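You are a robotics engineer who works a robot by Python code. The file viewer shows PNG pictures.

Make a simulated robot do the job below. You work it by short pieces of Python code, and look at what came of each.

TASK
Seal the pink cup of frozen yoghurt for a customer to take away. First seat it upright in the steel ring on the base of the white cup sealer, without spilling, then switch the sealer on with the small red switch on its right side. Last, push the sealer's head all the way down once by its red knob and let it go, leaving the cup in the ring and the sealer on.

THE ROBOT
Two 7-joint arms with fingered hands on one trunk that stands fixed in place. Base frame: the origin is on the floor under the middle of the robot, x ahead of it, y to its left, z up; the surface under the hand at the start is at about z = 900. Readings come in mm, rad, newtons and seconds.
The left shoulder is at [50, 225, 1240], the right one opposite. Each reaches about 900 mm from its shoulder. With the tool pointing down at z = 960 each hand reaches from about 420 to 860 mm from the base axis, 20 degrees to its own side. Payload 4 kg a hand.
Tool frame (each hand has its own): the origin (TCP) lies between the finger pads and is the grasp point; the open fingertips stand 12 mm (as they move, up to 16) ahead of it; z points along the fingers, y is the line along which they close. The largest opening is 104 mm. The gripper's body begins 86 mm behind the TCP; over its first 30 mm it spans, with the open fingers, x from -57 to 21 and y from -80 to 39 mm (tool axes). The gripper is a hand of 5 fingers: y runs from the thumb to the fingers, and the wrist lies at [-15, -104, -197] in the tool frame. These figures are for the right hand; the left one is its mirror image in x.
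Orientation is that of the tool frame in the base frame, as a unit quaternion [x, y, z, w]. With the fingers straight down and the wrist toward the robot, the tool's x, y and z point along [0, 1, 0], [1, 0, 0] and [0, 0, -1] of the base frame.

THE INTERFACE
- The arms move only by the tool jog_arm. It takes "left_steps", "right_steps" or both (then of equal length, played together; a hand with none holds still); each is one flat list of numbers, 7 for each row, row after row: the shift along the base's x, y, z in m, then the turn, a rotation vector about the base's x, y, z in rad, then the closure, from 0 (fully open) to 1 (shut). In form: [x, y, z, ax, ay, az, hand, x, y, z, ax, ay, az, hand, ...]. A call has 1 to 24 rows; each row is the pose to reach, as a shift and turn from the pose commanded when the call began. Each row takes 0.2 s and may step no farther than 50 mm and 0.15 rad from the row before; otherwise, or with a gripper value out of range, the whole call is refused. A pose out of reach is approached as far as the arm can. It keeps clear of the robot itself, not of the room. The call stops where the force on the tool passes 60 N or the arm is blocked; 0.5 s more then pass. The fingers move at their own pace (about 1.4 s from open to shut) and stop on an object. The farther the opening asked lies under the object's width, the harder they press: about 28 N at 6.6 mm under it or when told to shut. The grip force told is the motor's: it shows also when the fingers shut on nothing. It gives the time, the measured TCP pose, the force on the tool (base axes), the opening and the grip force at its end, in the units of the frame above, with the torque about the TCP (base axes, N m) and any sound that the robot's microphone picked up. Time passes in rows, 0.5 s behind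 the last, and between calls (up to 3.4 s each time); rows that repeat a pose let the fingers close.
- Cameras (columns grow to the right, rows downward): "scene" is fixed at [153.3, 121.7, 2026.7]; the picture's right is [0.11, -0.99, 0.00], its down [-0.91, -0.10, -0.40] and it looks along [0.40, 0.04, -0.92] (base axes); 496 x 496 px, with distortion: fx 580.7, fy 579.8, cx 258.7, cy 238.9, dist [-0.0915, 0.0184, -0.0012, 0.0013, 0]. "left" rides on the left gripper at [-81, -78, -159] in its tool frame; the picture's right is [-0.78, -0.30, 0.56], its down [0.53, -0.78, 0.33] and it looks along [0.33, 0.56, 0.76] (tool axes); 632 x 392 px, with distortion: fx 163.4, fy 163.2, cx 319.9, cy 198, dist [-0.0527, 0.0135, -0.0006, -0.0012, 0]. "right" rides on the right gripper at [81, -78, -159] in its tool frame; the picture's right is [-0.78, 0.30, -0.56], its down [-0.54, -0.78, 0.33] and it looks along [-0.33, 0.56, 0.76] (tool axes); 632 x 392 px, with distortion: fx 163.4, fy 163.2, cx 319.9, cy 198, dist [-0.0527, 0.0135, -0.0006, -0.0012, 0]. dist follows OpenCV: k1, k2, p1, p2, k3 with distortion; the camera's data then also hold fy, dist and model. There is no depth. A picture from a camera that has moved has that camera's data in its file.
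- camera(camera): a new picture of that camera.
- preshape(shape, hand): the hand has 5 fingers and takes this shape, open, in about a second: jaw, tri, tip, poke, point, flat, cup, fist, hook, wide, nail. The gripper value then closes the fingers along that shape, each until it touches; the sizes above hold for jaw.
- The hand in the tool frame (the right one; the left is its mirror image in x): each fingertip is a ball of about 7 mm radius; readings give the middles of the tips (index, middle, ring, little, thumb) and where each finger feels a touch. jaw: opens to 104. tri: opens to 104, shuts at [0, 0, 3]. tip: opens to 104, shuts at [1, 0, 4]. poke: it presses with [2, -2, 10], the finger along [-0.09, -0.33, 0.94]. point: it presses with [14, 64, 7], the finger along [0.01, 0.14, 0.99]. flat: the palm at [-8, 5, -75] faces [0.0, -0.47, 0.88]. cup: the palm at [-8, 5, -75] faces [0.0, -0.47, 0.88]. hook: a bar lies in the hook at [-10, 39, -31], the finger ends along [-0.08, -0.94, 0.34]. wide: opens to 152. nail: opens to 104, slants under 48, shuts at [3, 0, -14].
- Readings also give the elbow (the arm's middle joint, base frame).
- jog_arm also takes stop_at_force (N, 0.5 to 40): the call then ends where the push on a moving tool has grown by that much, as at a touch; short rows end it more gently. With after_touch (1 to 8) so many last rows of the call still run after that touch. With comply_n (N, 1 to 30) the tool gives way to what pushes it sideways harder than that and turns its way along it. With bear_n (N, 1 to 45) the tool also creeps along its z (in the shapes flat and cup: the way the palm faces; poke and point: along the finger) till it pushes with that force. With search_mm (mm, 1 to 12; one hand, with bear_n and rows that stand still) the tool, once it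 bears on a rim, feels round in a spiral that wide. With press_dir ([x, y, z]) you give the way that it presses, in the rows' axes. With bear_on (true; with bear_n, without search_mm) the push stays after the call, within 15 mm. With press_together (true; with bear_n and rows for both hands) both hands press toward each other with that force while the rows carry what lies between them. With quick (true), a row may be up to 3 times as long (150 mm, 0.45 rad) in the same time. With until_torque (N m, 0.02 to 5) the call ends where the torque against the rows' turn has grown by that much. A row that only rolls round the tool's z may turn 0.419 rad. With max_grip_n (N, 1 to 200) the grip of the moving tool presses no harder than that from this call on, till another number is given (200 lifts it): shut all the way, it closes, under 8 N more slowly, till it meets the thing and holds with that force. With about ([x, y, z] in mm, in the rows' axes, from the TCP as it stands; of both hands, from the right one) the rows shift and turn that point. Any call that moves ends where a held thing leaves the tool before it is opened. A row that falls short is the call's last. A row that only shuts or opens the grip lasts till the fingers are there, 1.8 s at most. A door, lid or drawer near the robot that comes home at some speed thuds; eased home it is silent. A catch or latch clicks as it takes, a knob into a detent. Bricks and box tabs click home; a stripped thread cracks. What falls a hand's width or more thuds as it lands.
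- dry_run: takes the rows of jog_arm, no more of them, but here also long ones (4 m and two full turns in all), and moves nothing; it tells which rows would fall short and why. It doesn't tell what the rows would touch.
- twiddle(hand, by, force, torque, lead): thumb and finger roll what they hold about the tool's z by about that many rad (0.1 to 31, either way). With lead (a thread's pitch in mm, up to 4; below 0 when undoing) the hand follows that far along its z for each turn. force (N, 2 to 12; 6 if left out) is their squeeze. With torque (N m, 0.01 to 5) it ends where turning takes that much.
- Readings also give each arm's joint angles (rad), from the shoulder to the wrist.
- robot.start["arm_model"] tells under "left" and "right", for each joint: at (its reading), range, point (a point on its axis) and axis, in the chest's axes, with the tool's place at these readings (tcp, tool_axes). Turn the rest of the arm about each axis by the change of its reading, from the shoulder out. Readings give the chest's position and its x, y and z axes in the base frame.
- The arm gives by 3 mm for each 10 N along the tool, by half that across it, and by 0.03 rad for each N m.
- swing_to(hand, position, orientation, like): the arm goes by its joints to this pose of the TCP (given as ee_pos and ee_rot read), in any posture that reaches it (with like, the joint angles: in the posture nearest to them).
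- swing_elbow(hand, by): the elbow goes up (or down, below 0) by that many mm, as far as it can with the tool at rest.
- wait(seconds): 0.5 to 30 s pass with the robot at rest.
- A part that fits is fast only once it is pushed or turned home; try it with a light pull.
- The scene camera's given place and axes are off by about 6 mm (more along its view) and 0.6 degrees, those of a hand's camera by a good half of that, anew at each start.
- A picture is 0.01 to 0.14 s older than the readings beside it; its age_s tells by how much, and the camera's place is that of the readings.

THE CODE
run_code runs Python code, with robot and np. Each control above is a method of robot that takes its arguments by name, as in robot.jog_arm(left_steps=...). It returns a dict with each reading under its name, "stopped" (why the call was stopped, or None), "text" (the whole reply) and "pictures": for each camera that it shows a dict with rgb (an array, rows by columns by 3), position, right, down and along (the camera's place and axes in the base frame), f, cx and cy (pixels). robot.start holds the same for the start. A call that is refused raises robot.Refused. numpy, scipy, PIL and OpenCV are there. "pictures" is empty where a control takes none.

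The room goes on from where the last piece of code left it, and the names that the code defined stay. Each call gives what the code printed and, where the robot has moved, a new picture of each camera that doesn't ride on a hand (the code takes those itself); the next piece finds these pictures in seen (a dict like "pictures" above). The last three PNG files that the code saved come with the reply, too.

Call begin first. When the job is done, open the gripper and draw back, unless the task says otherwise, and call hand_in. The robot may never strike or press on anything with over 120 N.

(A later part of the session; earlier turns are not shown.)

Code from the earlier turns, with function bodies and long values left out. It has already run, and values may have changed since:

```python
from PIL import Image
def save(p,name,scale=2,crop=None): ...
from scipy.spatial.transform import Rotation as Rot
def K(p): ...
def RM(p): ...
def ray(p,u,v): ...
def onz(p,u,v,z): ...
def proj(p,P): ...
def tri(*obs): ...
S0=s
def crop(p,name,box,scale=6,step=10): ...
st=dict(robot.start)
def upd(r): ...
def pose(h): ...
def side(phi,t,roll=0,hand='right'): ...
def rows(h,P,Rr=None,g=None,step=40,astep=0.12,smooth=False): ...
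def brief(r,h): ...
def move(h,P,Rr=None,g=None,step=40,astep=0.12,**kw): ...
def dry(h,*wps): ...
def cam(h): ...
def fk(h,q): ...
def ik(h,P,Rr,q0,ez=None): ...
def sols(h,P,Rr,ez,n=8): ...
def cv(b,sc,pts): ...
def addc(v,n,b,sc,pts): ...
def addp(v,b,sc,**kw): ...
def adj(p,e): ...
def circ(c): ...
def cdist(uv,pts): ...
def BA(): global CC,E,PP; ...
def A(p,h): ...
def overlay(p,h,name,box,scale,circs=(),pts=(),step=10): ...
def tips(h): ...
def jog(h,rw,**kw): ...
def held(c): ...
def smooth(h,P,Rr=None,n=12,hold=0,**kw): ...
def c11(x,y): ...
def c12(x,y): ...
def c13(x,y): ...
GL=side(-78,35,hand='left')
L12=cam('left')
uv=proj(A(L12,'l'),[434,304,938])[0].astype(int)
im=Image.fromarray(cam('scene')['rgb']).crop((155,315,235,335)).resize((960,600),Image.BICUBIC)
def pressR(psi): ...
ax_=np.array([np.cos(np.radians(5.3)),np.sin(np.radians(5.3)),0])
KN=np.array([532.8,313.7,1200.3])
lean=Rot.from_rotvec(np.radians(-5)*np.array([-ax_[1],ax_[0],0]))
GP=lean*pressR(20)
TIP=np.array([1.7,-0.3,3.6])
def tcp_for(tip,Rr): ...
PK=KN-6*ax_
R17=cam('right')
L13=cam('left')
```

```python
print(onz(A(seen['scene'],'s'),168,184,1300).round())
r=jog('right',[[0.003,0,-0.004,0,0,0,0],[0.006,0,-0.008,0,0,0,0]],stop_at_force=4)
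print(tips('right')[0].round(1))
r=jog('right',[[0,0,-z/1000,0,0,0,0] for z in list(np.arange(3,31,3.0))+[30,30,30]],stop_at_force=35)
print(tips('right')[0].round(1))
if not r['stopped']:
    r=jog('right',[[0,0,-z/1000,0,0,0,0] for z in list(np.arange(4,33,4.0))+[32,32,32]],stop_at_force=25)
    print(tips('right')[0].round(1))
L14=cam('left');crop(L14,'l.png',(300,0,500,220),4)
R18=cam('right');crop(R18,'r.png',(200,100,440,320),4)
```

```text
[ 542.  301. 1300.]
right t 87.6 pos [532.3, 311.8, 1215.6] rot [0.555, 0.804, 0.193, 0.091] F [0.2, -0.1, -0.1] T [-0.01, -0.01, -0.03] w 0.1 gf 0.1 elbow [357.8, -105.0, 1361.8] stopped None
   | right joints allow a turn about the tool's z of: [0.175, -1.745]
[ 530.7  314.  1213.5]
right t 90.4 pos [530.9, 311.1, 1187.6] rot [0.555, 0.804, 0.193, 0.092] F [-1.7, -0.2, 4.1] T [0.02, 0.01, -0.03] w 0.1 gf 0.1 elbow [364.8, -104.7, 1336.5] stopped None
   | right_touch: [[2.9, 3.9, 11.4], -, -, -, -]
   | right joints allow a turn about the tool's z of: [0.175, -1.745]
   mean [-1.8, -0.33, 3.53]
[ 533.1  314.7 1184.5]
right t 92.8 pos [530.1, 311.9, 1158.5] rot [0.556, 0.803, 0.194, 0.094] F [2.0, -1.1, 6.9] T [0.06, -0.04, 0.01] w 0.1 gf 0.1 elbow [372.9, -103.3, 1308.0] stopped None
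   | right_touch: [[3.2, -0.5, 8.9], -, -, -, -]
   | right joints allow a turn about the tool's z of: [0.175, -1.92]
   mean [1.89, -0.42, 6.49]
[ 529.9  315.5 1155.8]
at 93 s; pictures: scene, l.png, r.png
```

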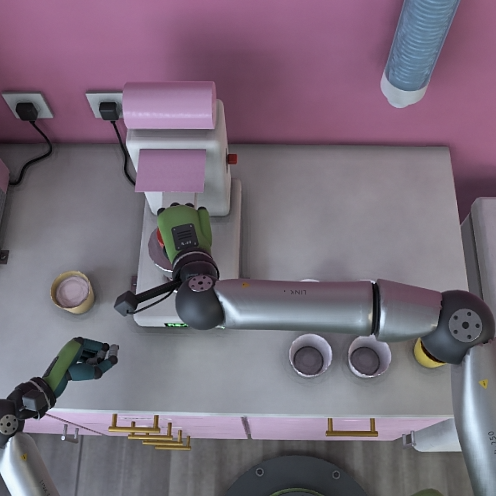

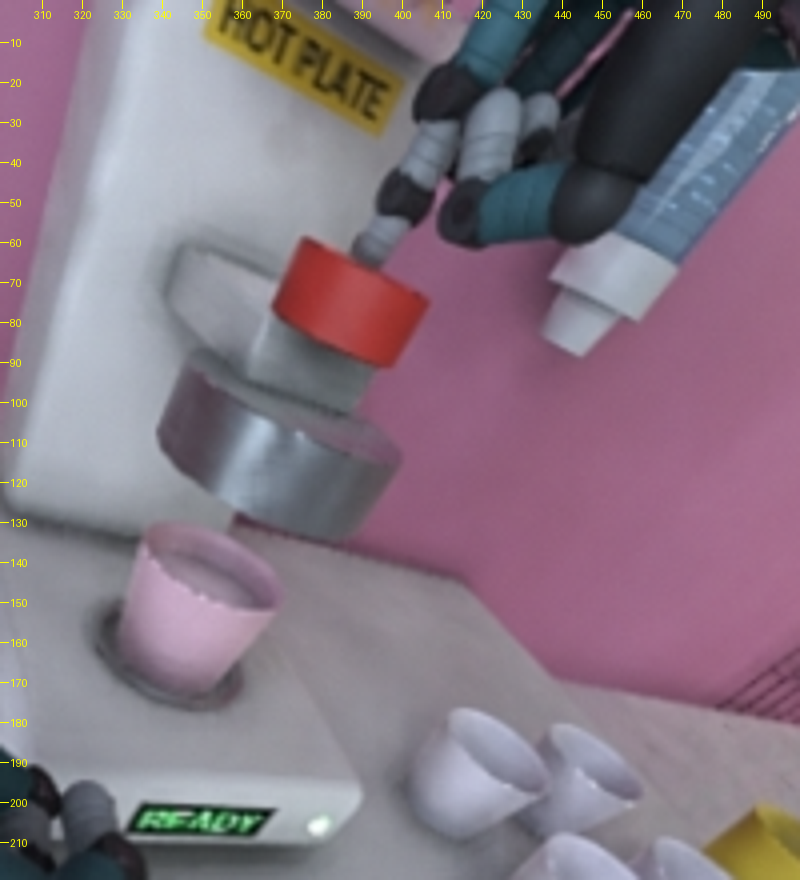

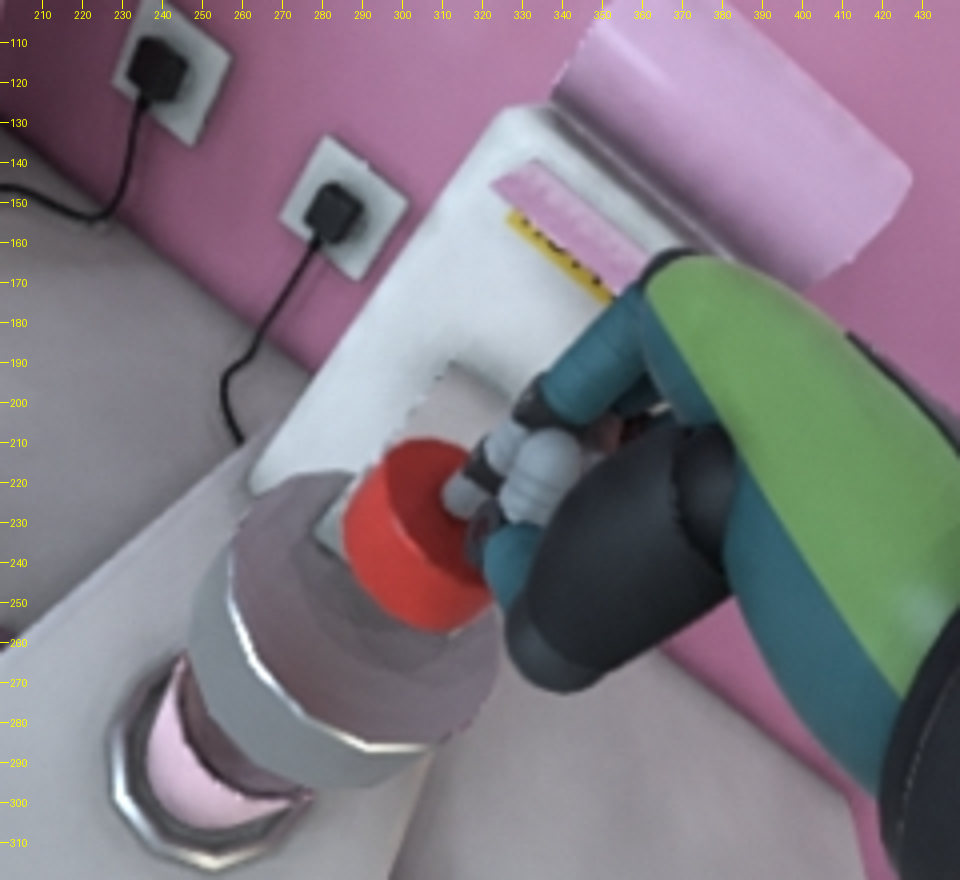

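```python
r=jog('right',[[0,0,-z/1000,0,0,0,0] for z in list(np.arange(4,33,4.0))+[32,32,32]],stop_at_force=15)
log=[]
for i in range(12):
    F=r.get('right_mean force',r['right_force'])[2];log.append((st['right_ee_pos'][2],F))
    if F>19 or r['stopped']: break
    r=jog('right',[[0,0,-z/1000,0,0,0,0] for z in(1.5,3,3,3)])
print(log)
L15=cam('left');crop(L15,'l.png',(300,60,440,220),6)
R19=cam('right');crop(R19,'r.png',(200,100,440,320),4)
```

```text
right t 95.5 pos [531.4, 312.3, 1126.7] rot [0.559, 0.801, 0.191, 0.094] F [1.2, -0.3, 8.4] T [0.06, -0.03, 0.0] w 0.1 gf 0.1 elbow [373.7, -104.3, 1278.6] stopped None
   | right_touch: [[2.9, 2.5, 10.0], -, -, -, -]
   | right joints allow a turn about the tool's z of: [0.349, -1.047]
   mean [-0.37, 0.1, 9.0]
right t 96.8 pos [530.9, 312.6, 1124.5] rot [0.559, 0.801, 0.191, 0.094] F [-1.0, -0.7, 9.6] T [0.04, -0.06, 0.0] w 0.1 gf 0.0 elbow [376.8, -103.6, 1273.0] stopped None
   | right_touch: [[2.8, 4.1, 11.3], -, -, -, -]
   | right joints allow a turn about the tool's z of: [0.349, -1.047]
   mean [0.83, 0.41, 9.65]
right t 97.9 pos [532.1, 311.2, 1121.4] rot [0.559, 0.801, 0.192, 0.093] F [1.6, 2.9, 9.1] T [0.05, -0.06, -0.01] w 0.1 gf 0.1 elbow [377.9, -104.6, 1274.6] stopped None
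   | right_touch: [[2.6, 1.2, 9.2], -, -, -, -]
   | right joints allow a turn about the tool's z of: [0.349, -1.047]
   mean [2.04, 2.62, 9.34]
right t 98.9 pos [531.4, 311.0, 1118.4] rot [0.56, 0.801, 0.191, 0.094] F [0.4, 0.3, 9.1] T [0.03, -0.08, 0.01] w 0.1 gf 0.0 elbow [377.6, -102.6, 1273.2] stopped None
   | right_touch: [[2.3, 2.5, 10.6], -, -, -, -]
   | right joints allow a turn about the tool's z of: [0.175, -1.047]
   mean [1.28, -1.36, 9.79]
right t 100.1 pos [531.0, 310.7, 1114.7] rot [0.559, 0.801, 0.192, 0.093] F [0.4, 0.5, 10.6] T [0.02, -0.03, 0.02] w 0.1 gf 0.0 elbow [381.8, -106.6, 1252.8] stopped None
   | right_touch: [[2.9, 2.6, 9.7], -, -, -, -]
   | right joints allow a turn about the tool's z of: [0.349, -1.047]
   mean [1.15, -0.16, 10.21]
right t 101.2 pos [531.6, 311.0, 1111.9] rot [0.558, 0.801, 0.193, 0.094] F [2.2, 0.0, 11.4] T [0.06, -0.03, 0.03] w 0.1 gf 0.0 elbow [378.9, -104.4, 1252.8] stopped None
   | right_touch: [[3.1, 0.7, 8.5], -, -, -, -]
   | right joints allow a turn about the tool's z of: [0.349, -1.047]
   mean [0.2, 0.22, 10.53]
right t 102.5 pos [531.3, 311.1, 1112.3] rot [0.558, 0.801, 0.194, 0.095] F [-0.8, -1.3, 16.3] T [0.1, -0.05, -0.01] w 0.1 gf 0.0 elbow [377.5, -104.3, 1249.6] stopped None
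   | right_touch: [[3.0, 2.0, 9.5], -, -, -, -]
   | right joints allow a turn about the tool's z of: [0.349, -1.047]
   mean [1.17, 0.01, 15.57]
right t 103.4 pos [528.7, 310.9, 1111.2] rot [0.557, 0.802, 0.195, 0.095] F [-3.3, -1.8, 19.0] T [0.08, -0.04, 0.03] w 0.1 gf 0.1 elbow [377.4, -103.8, 1253.7] stopped None
   | right_touch: [[2.5, 3.1, 9.6], -, -, -, -]
   | right joints allow a turn about the tool's z of: [0.349, -1.047]
   mean [-2.53, -2.17, 19.03]
[(1126.7, 9.0), (1124.5, 9.65), (1121.4, 9.34), (1118.4, 9.79), (1114.7, 10.21), (1111.9, 10.53), (1112.3, 15.57), (1111.2, 19.03)]
at 103 s; pictures: scene, l.png, r.png
```

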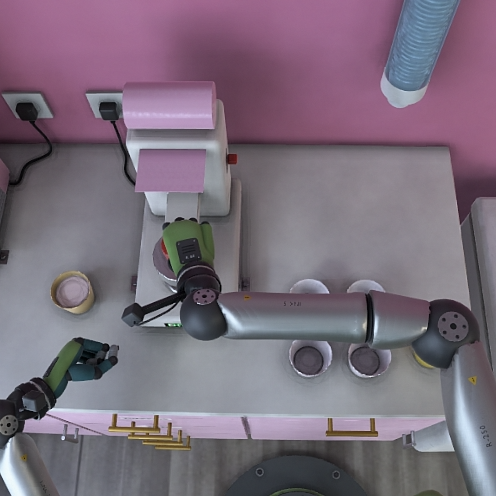

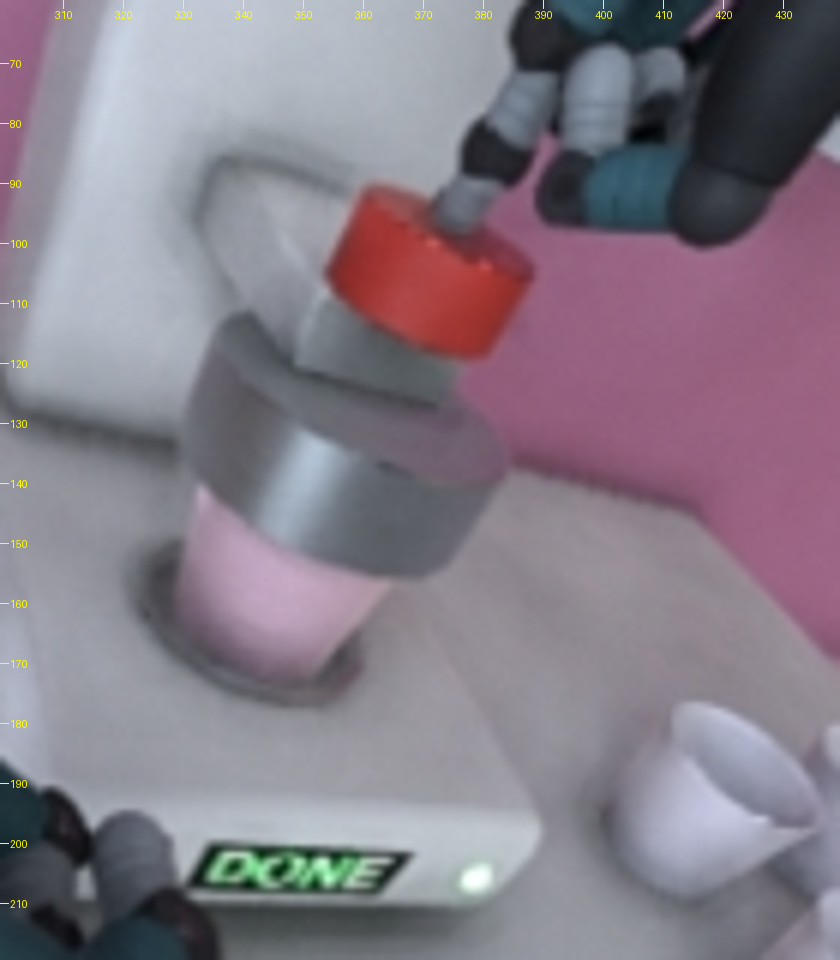

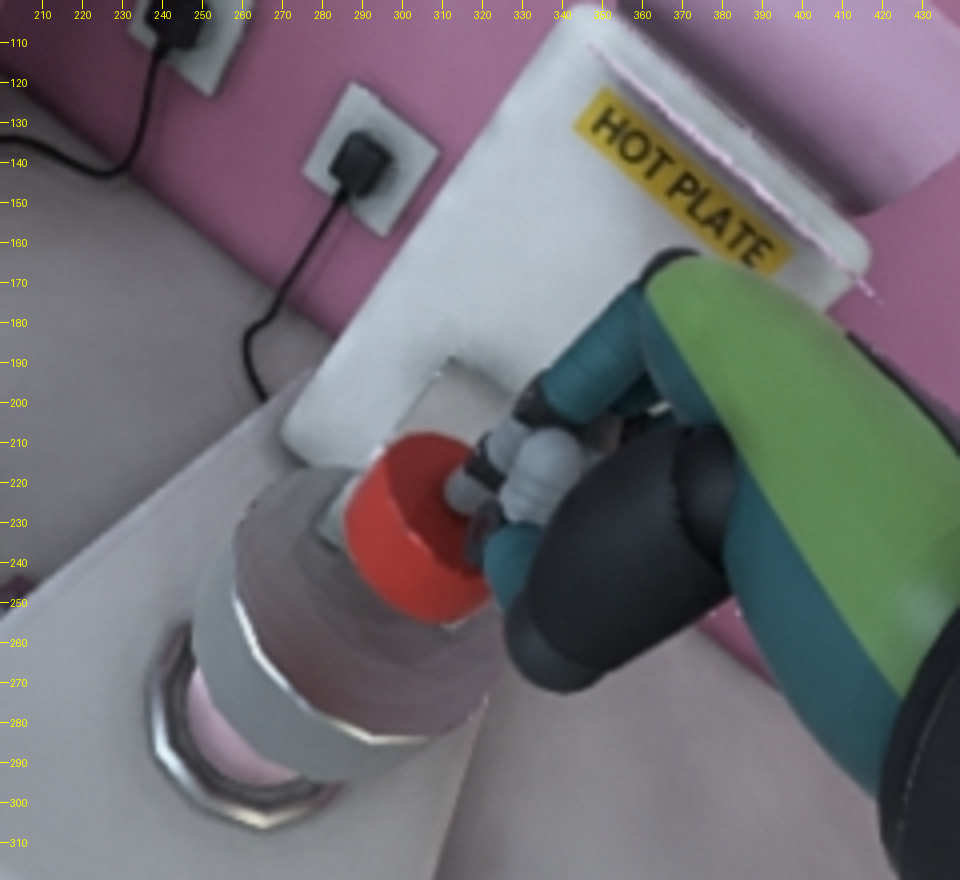

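```python
r=jog('right',[[0,0,z/1000,0,0,0,0] for z in(4,10,18,28,40,52,64,76,86,94,100,106,112,120,132,150,170)])
r=move('right',[450,150,1320],None,step=30)
L16=cam('left');crop(L16,'l.png',(300,0,500,220),5)
crop(cam('scene'),'a.png',(110,130,280,340),5)
```

```text
right t 107.2 pos [530.8, 311.1, 1270.8] rot [0.559, 0.802, 0.189, 0.092] F [0.2, 1.4, 0.6] T [-0.02, 0.02, -0.02] w 0.1 gf 0.1 elbow [350.4, -99.1, 1371.2] stopped None
   | right joints allow a turn about the tool's z of: [0.175, -1.571]
right t 109.1 pos [449.0, 149.9, 1321.4] rot [0.559, 0.802, 0.19, 0.093] F [-0.3, -0.3, -0.5] T [0.0, 0.0, 0.0] w 0.1 gf 0.1 elbow [341.2, -262.6, 1429.9] stopped None
   | right joints allow a turn about the tool's z of: [1.745, -3.316]
at 109 s; pictures: scene, l.png, a.png
```

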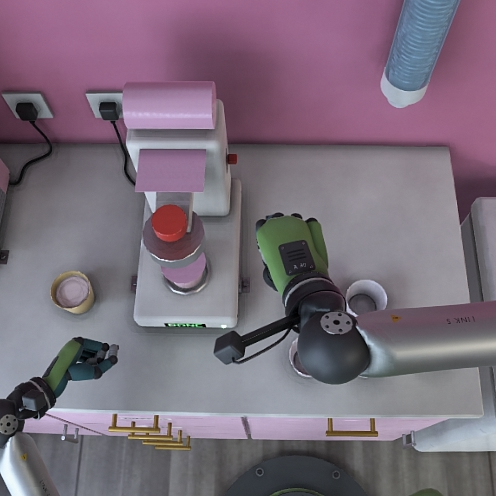

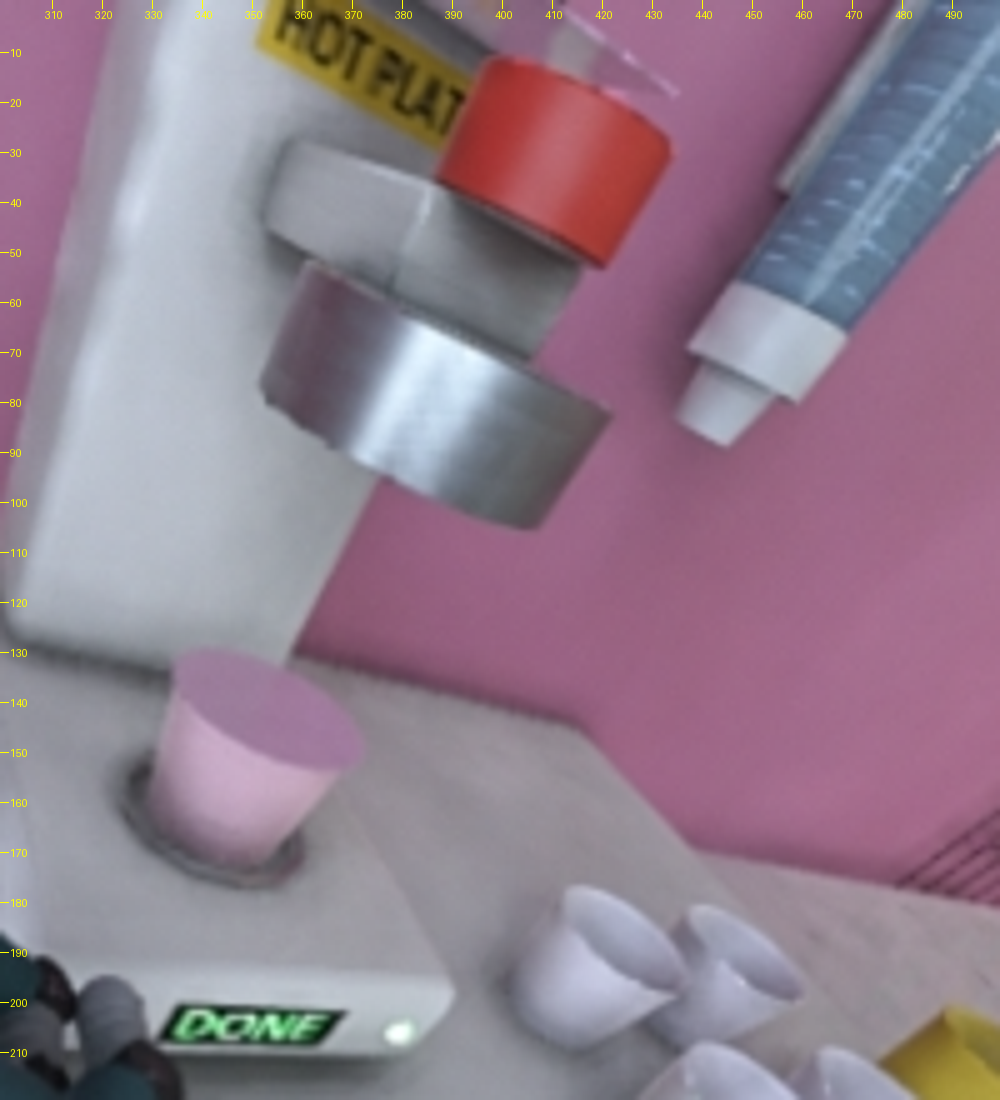

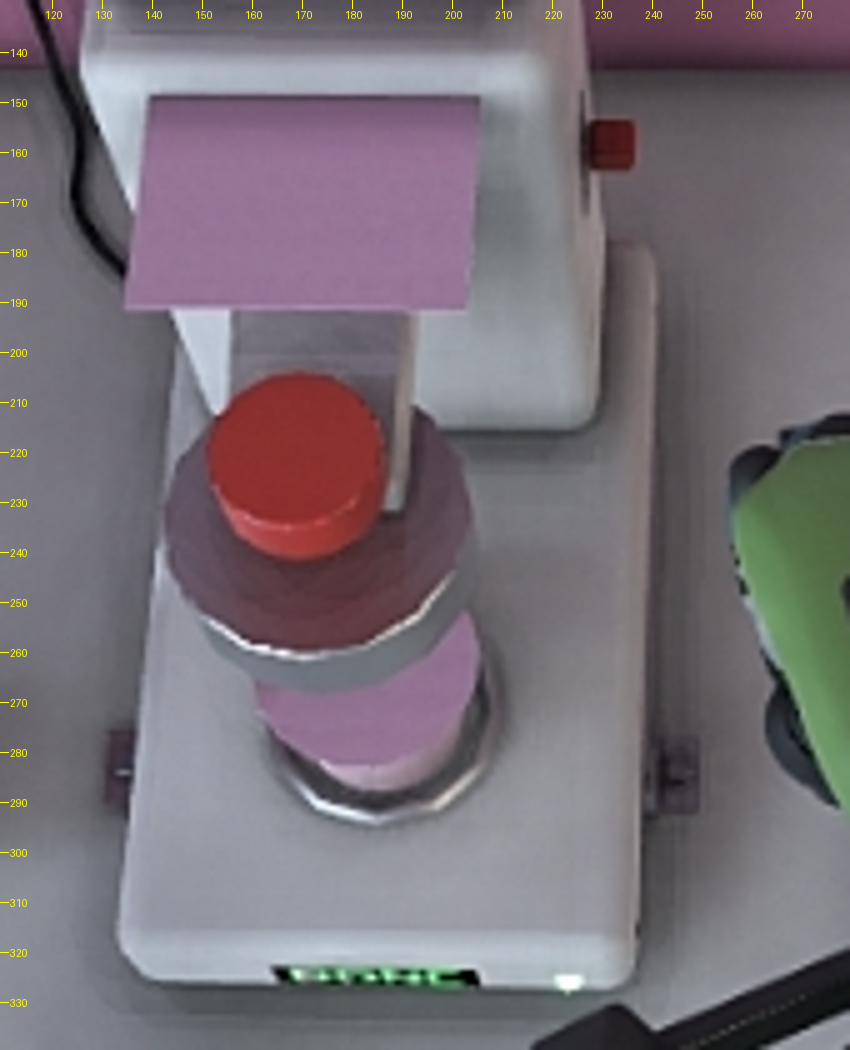

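```python
r=move('left',[350,460,1180],side(-70,45,hand='left'),step=30)
r=move('right',[450,-20,1380],None,step=30)
for h in('left','right'):
    r=robot.preshape(shape='jaw',hand=h);upd(r);brief(r,h)
SF=cam('scene')
Image.fromarray(np.hstack([S0['rgb'],SF['rgb']])).resize((1488,744),Image.BICUBIC).save('a.png')
save(cam('left'),'l.png',2)
```

```text
left t 110.8 pos [350.2, 457.6, 1181.6] rot [0.531, 0.756, -0.221, 0.313] F [-1.2, -0.1, 0.3] T [-0.03, -0.02, -0.02] w 95.9 gf 0.0 elbow [4.9, 514.4, 1048.6] stopped None
   | left joints allow a turn about the tool's z of: [0.524, -1.571]
right t 112.5 pos [449.7, -17.5, 1377.6] rot [0.558, 0.802, 0.19, 0.093] F [0.1, 0.5, -0.4] T [0.01, 0.01, 0.01] w 0.1 gf 0.2 elbow [290.2, -417.7, 1412.4] stopped None
   | right joints allow a turn about the tool's z of: [2.618, -3.665]
left t 113.4 pos [350.5, 457.9, 1179.5] rot [0.53, 0.756, -0.22, 0.314] F [-0.9, 0.0, -0.3] T [0.02, -0.01, 0.02] w 92.5 gf 0.0 elbow [4.9, 514.1, 1045.4] stopped None
right t 114.3 pos [449.9, -17.4, 1377.4] rot [0.56, 0.802, 0.188, 0.093] F [-0.3, -0.7, -0.4] T [0.03, 0.0, 0.01] w 95.7 gf 0.0 elbow [290.6, -416.1, 1410.7] stopped None
at 115 s; pictures: scene, a.png, l.png
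```

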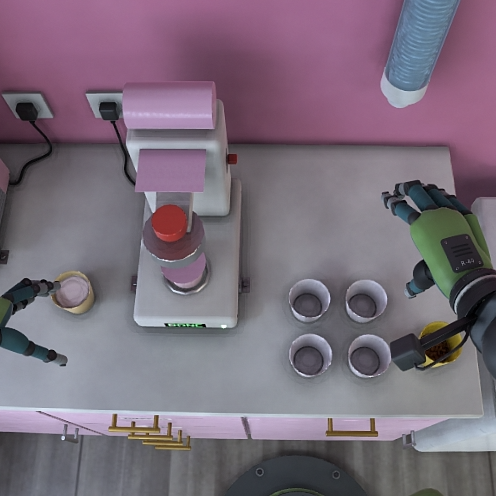

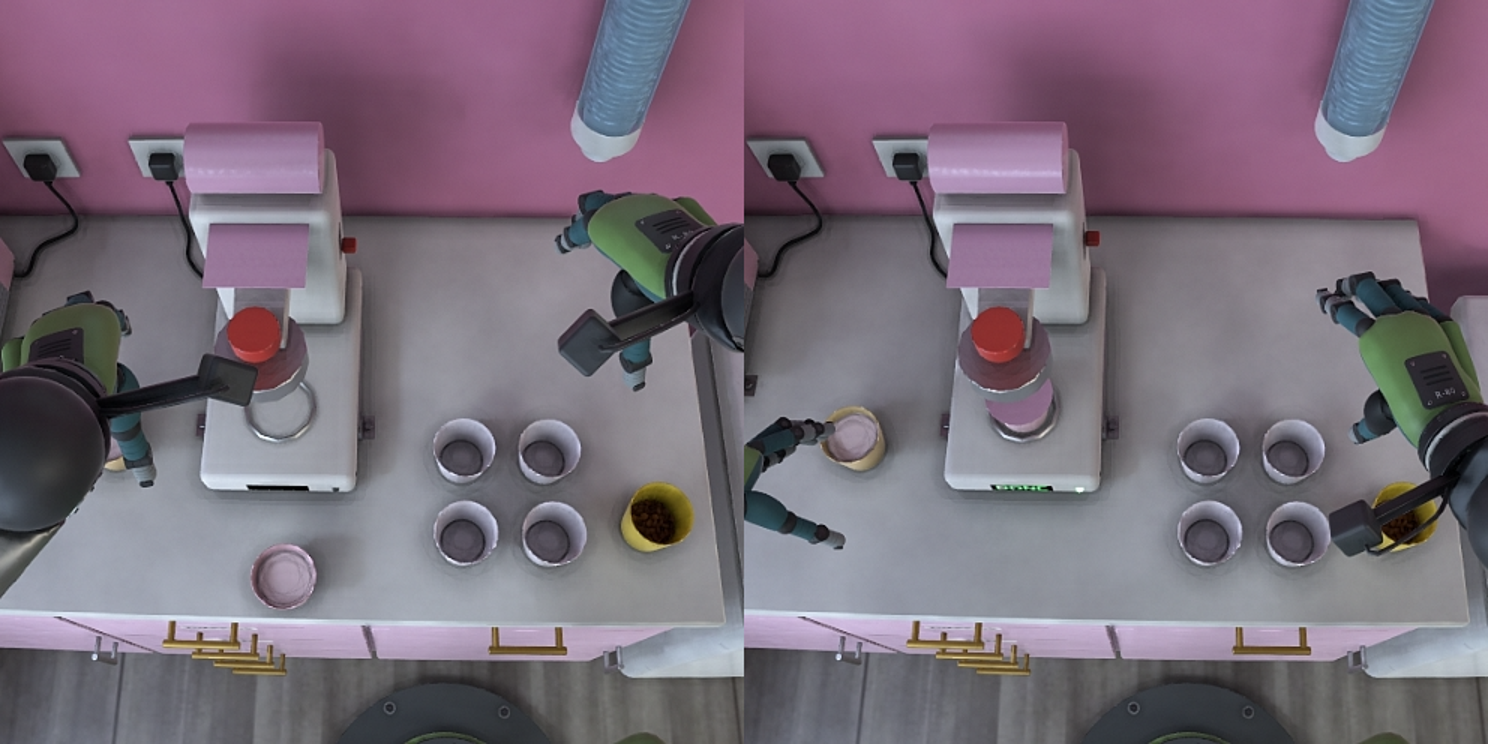

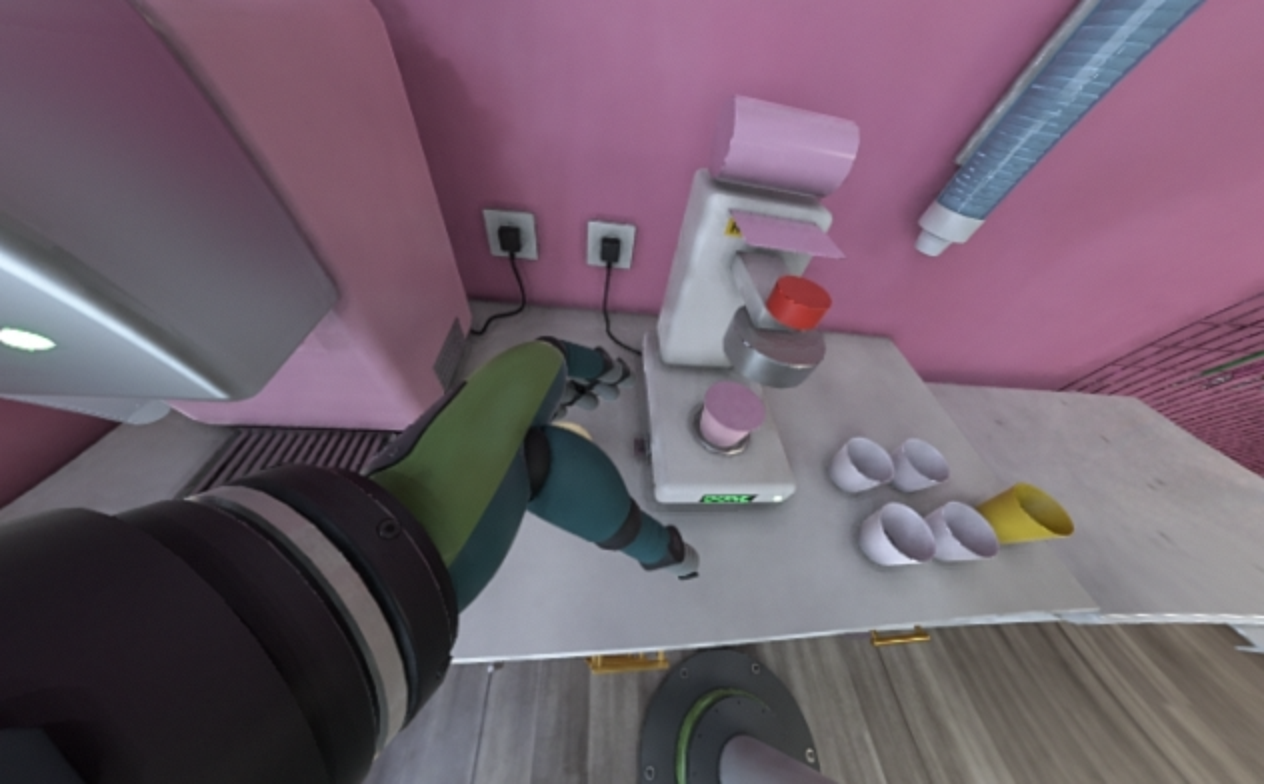

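Request:
hand_in()

```text
Handed in.
```

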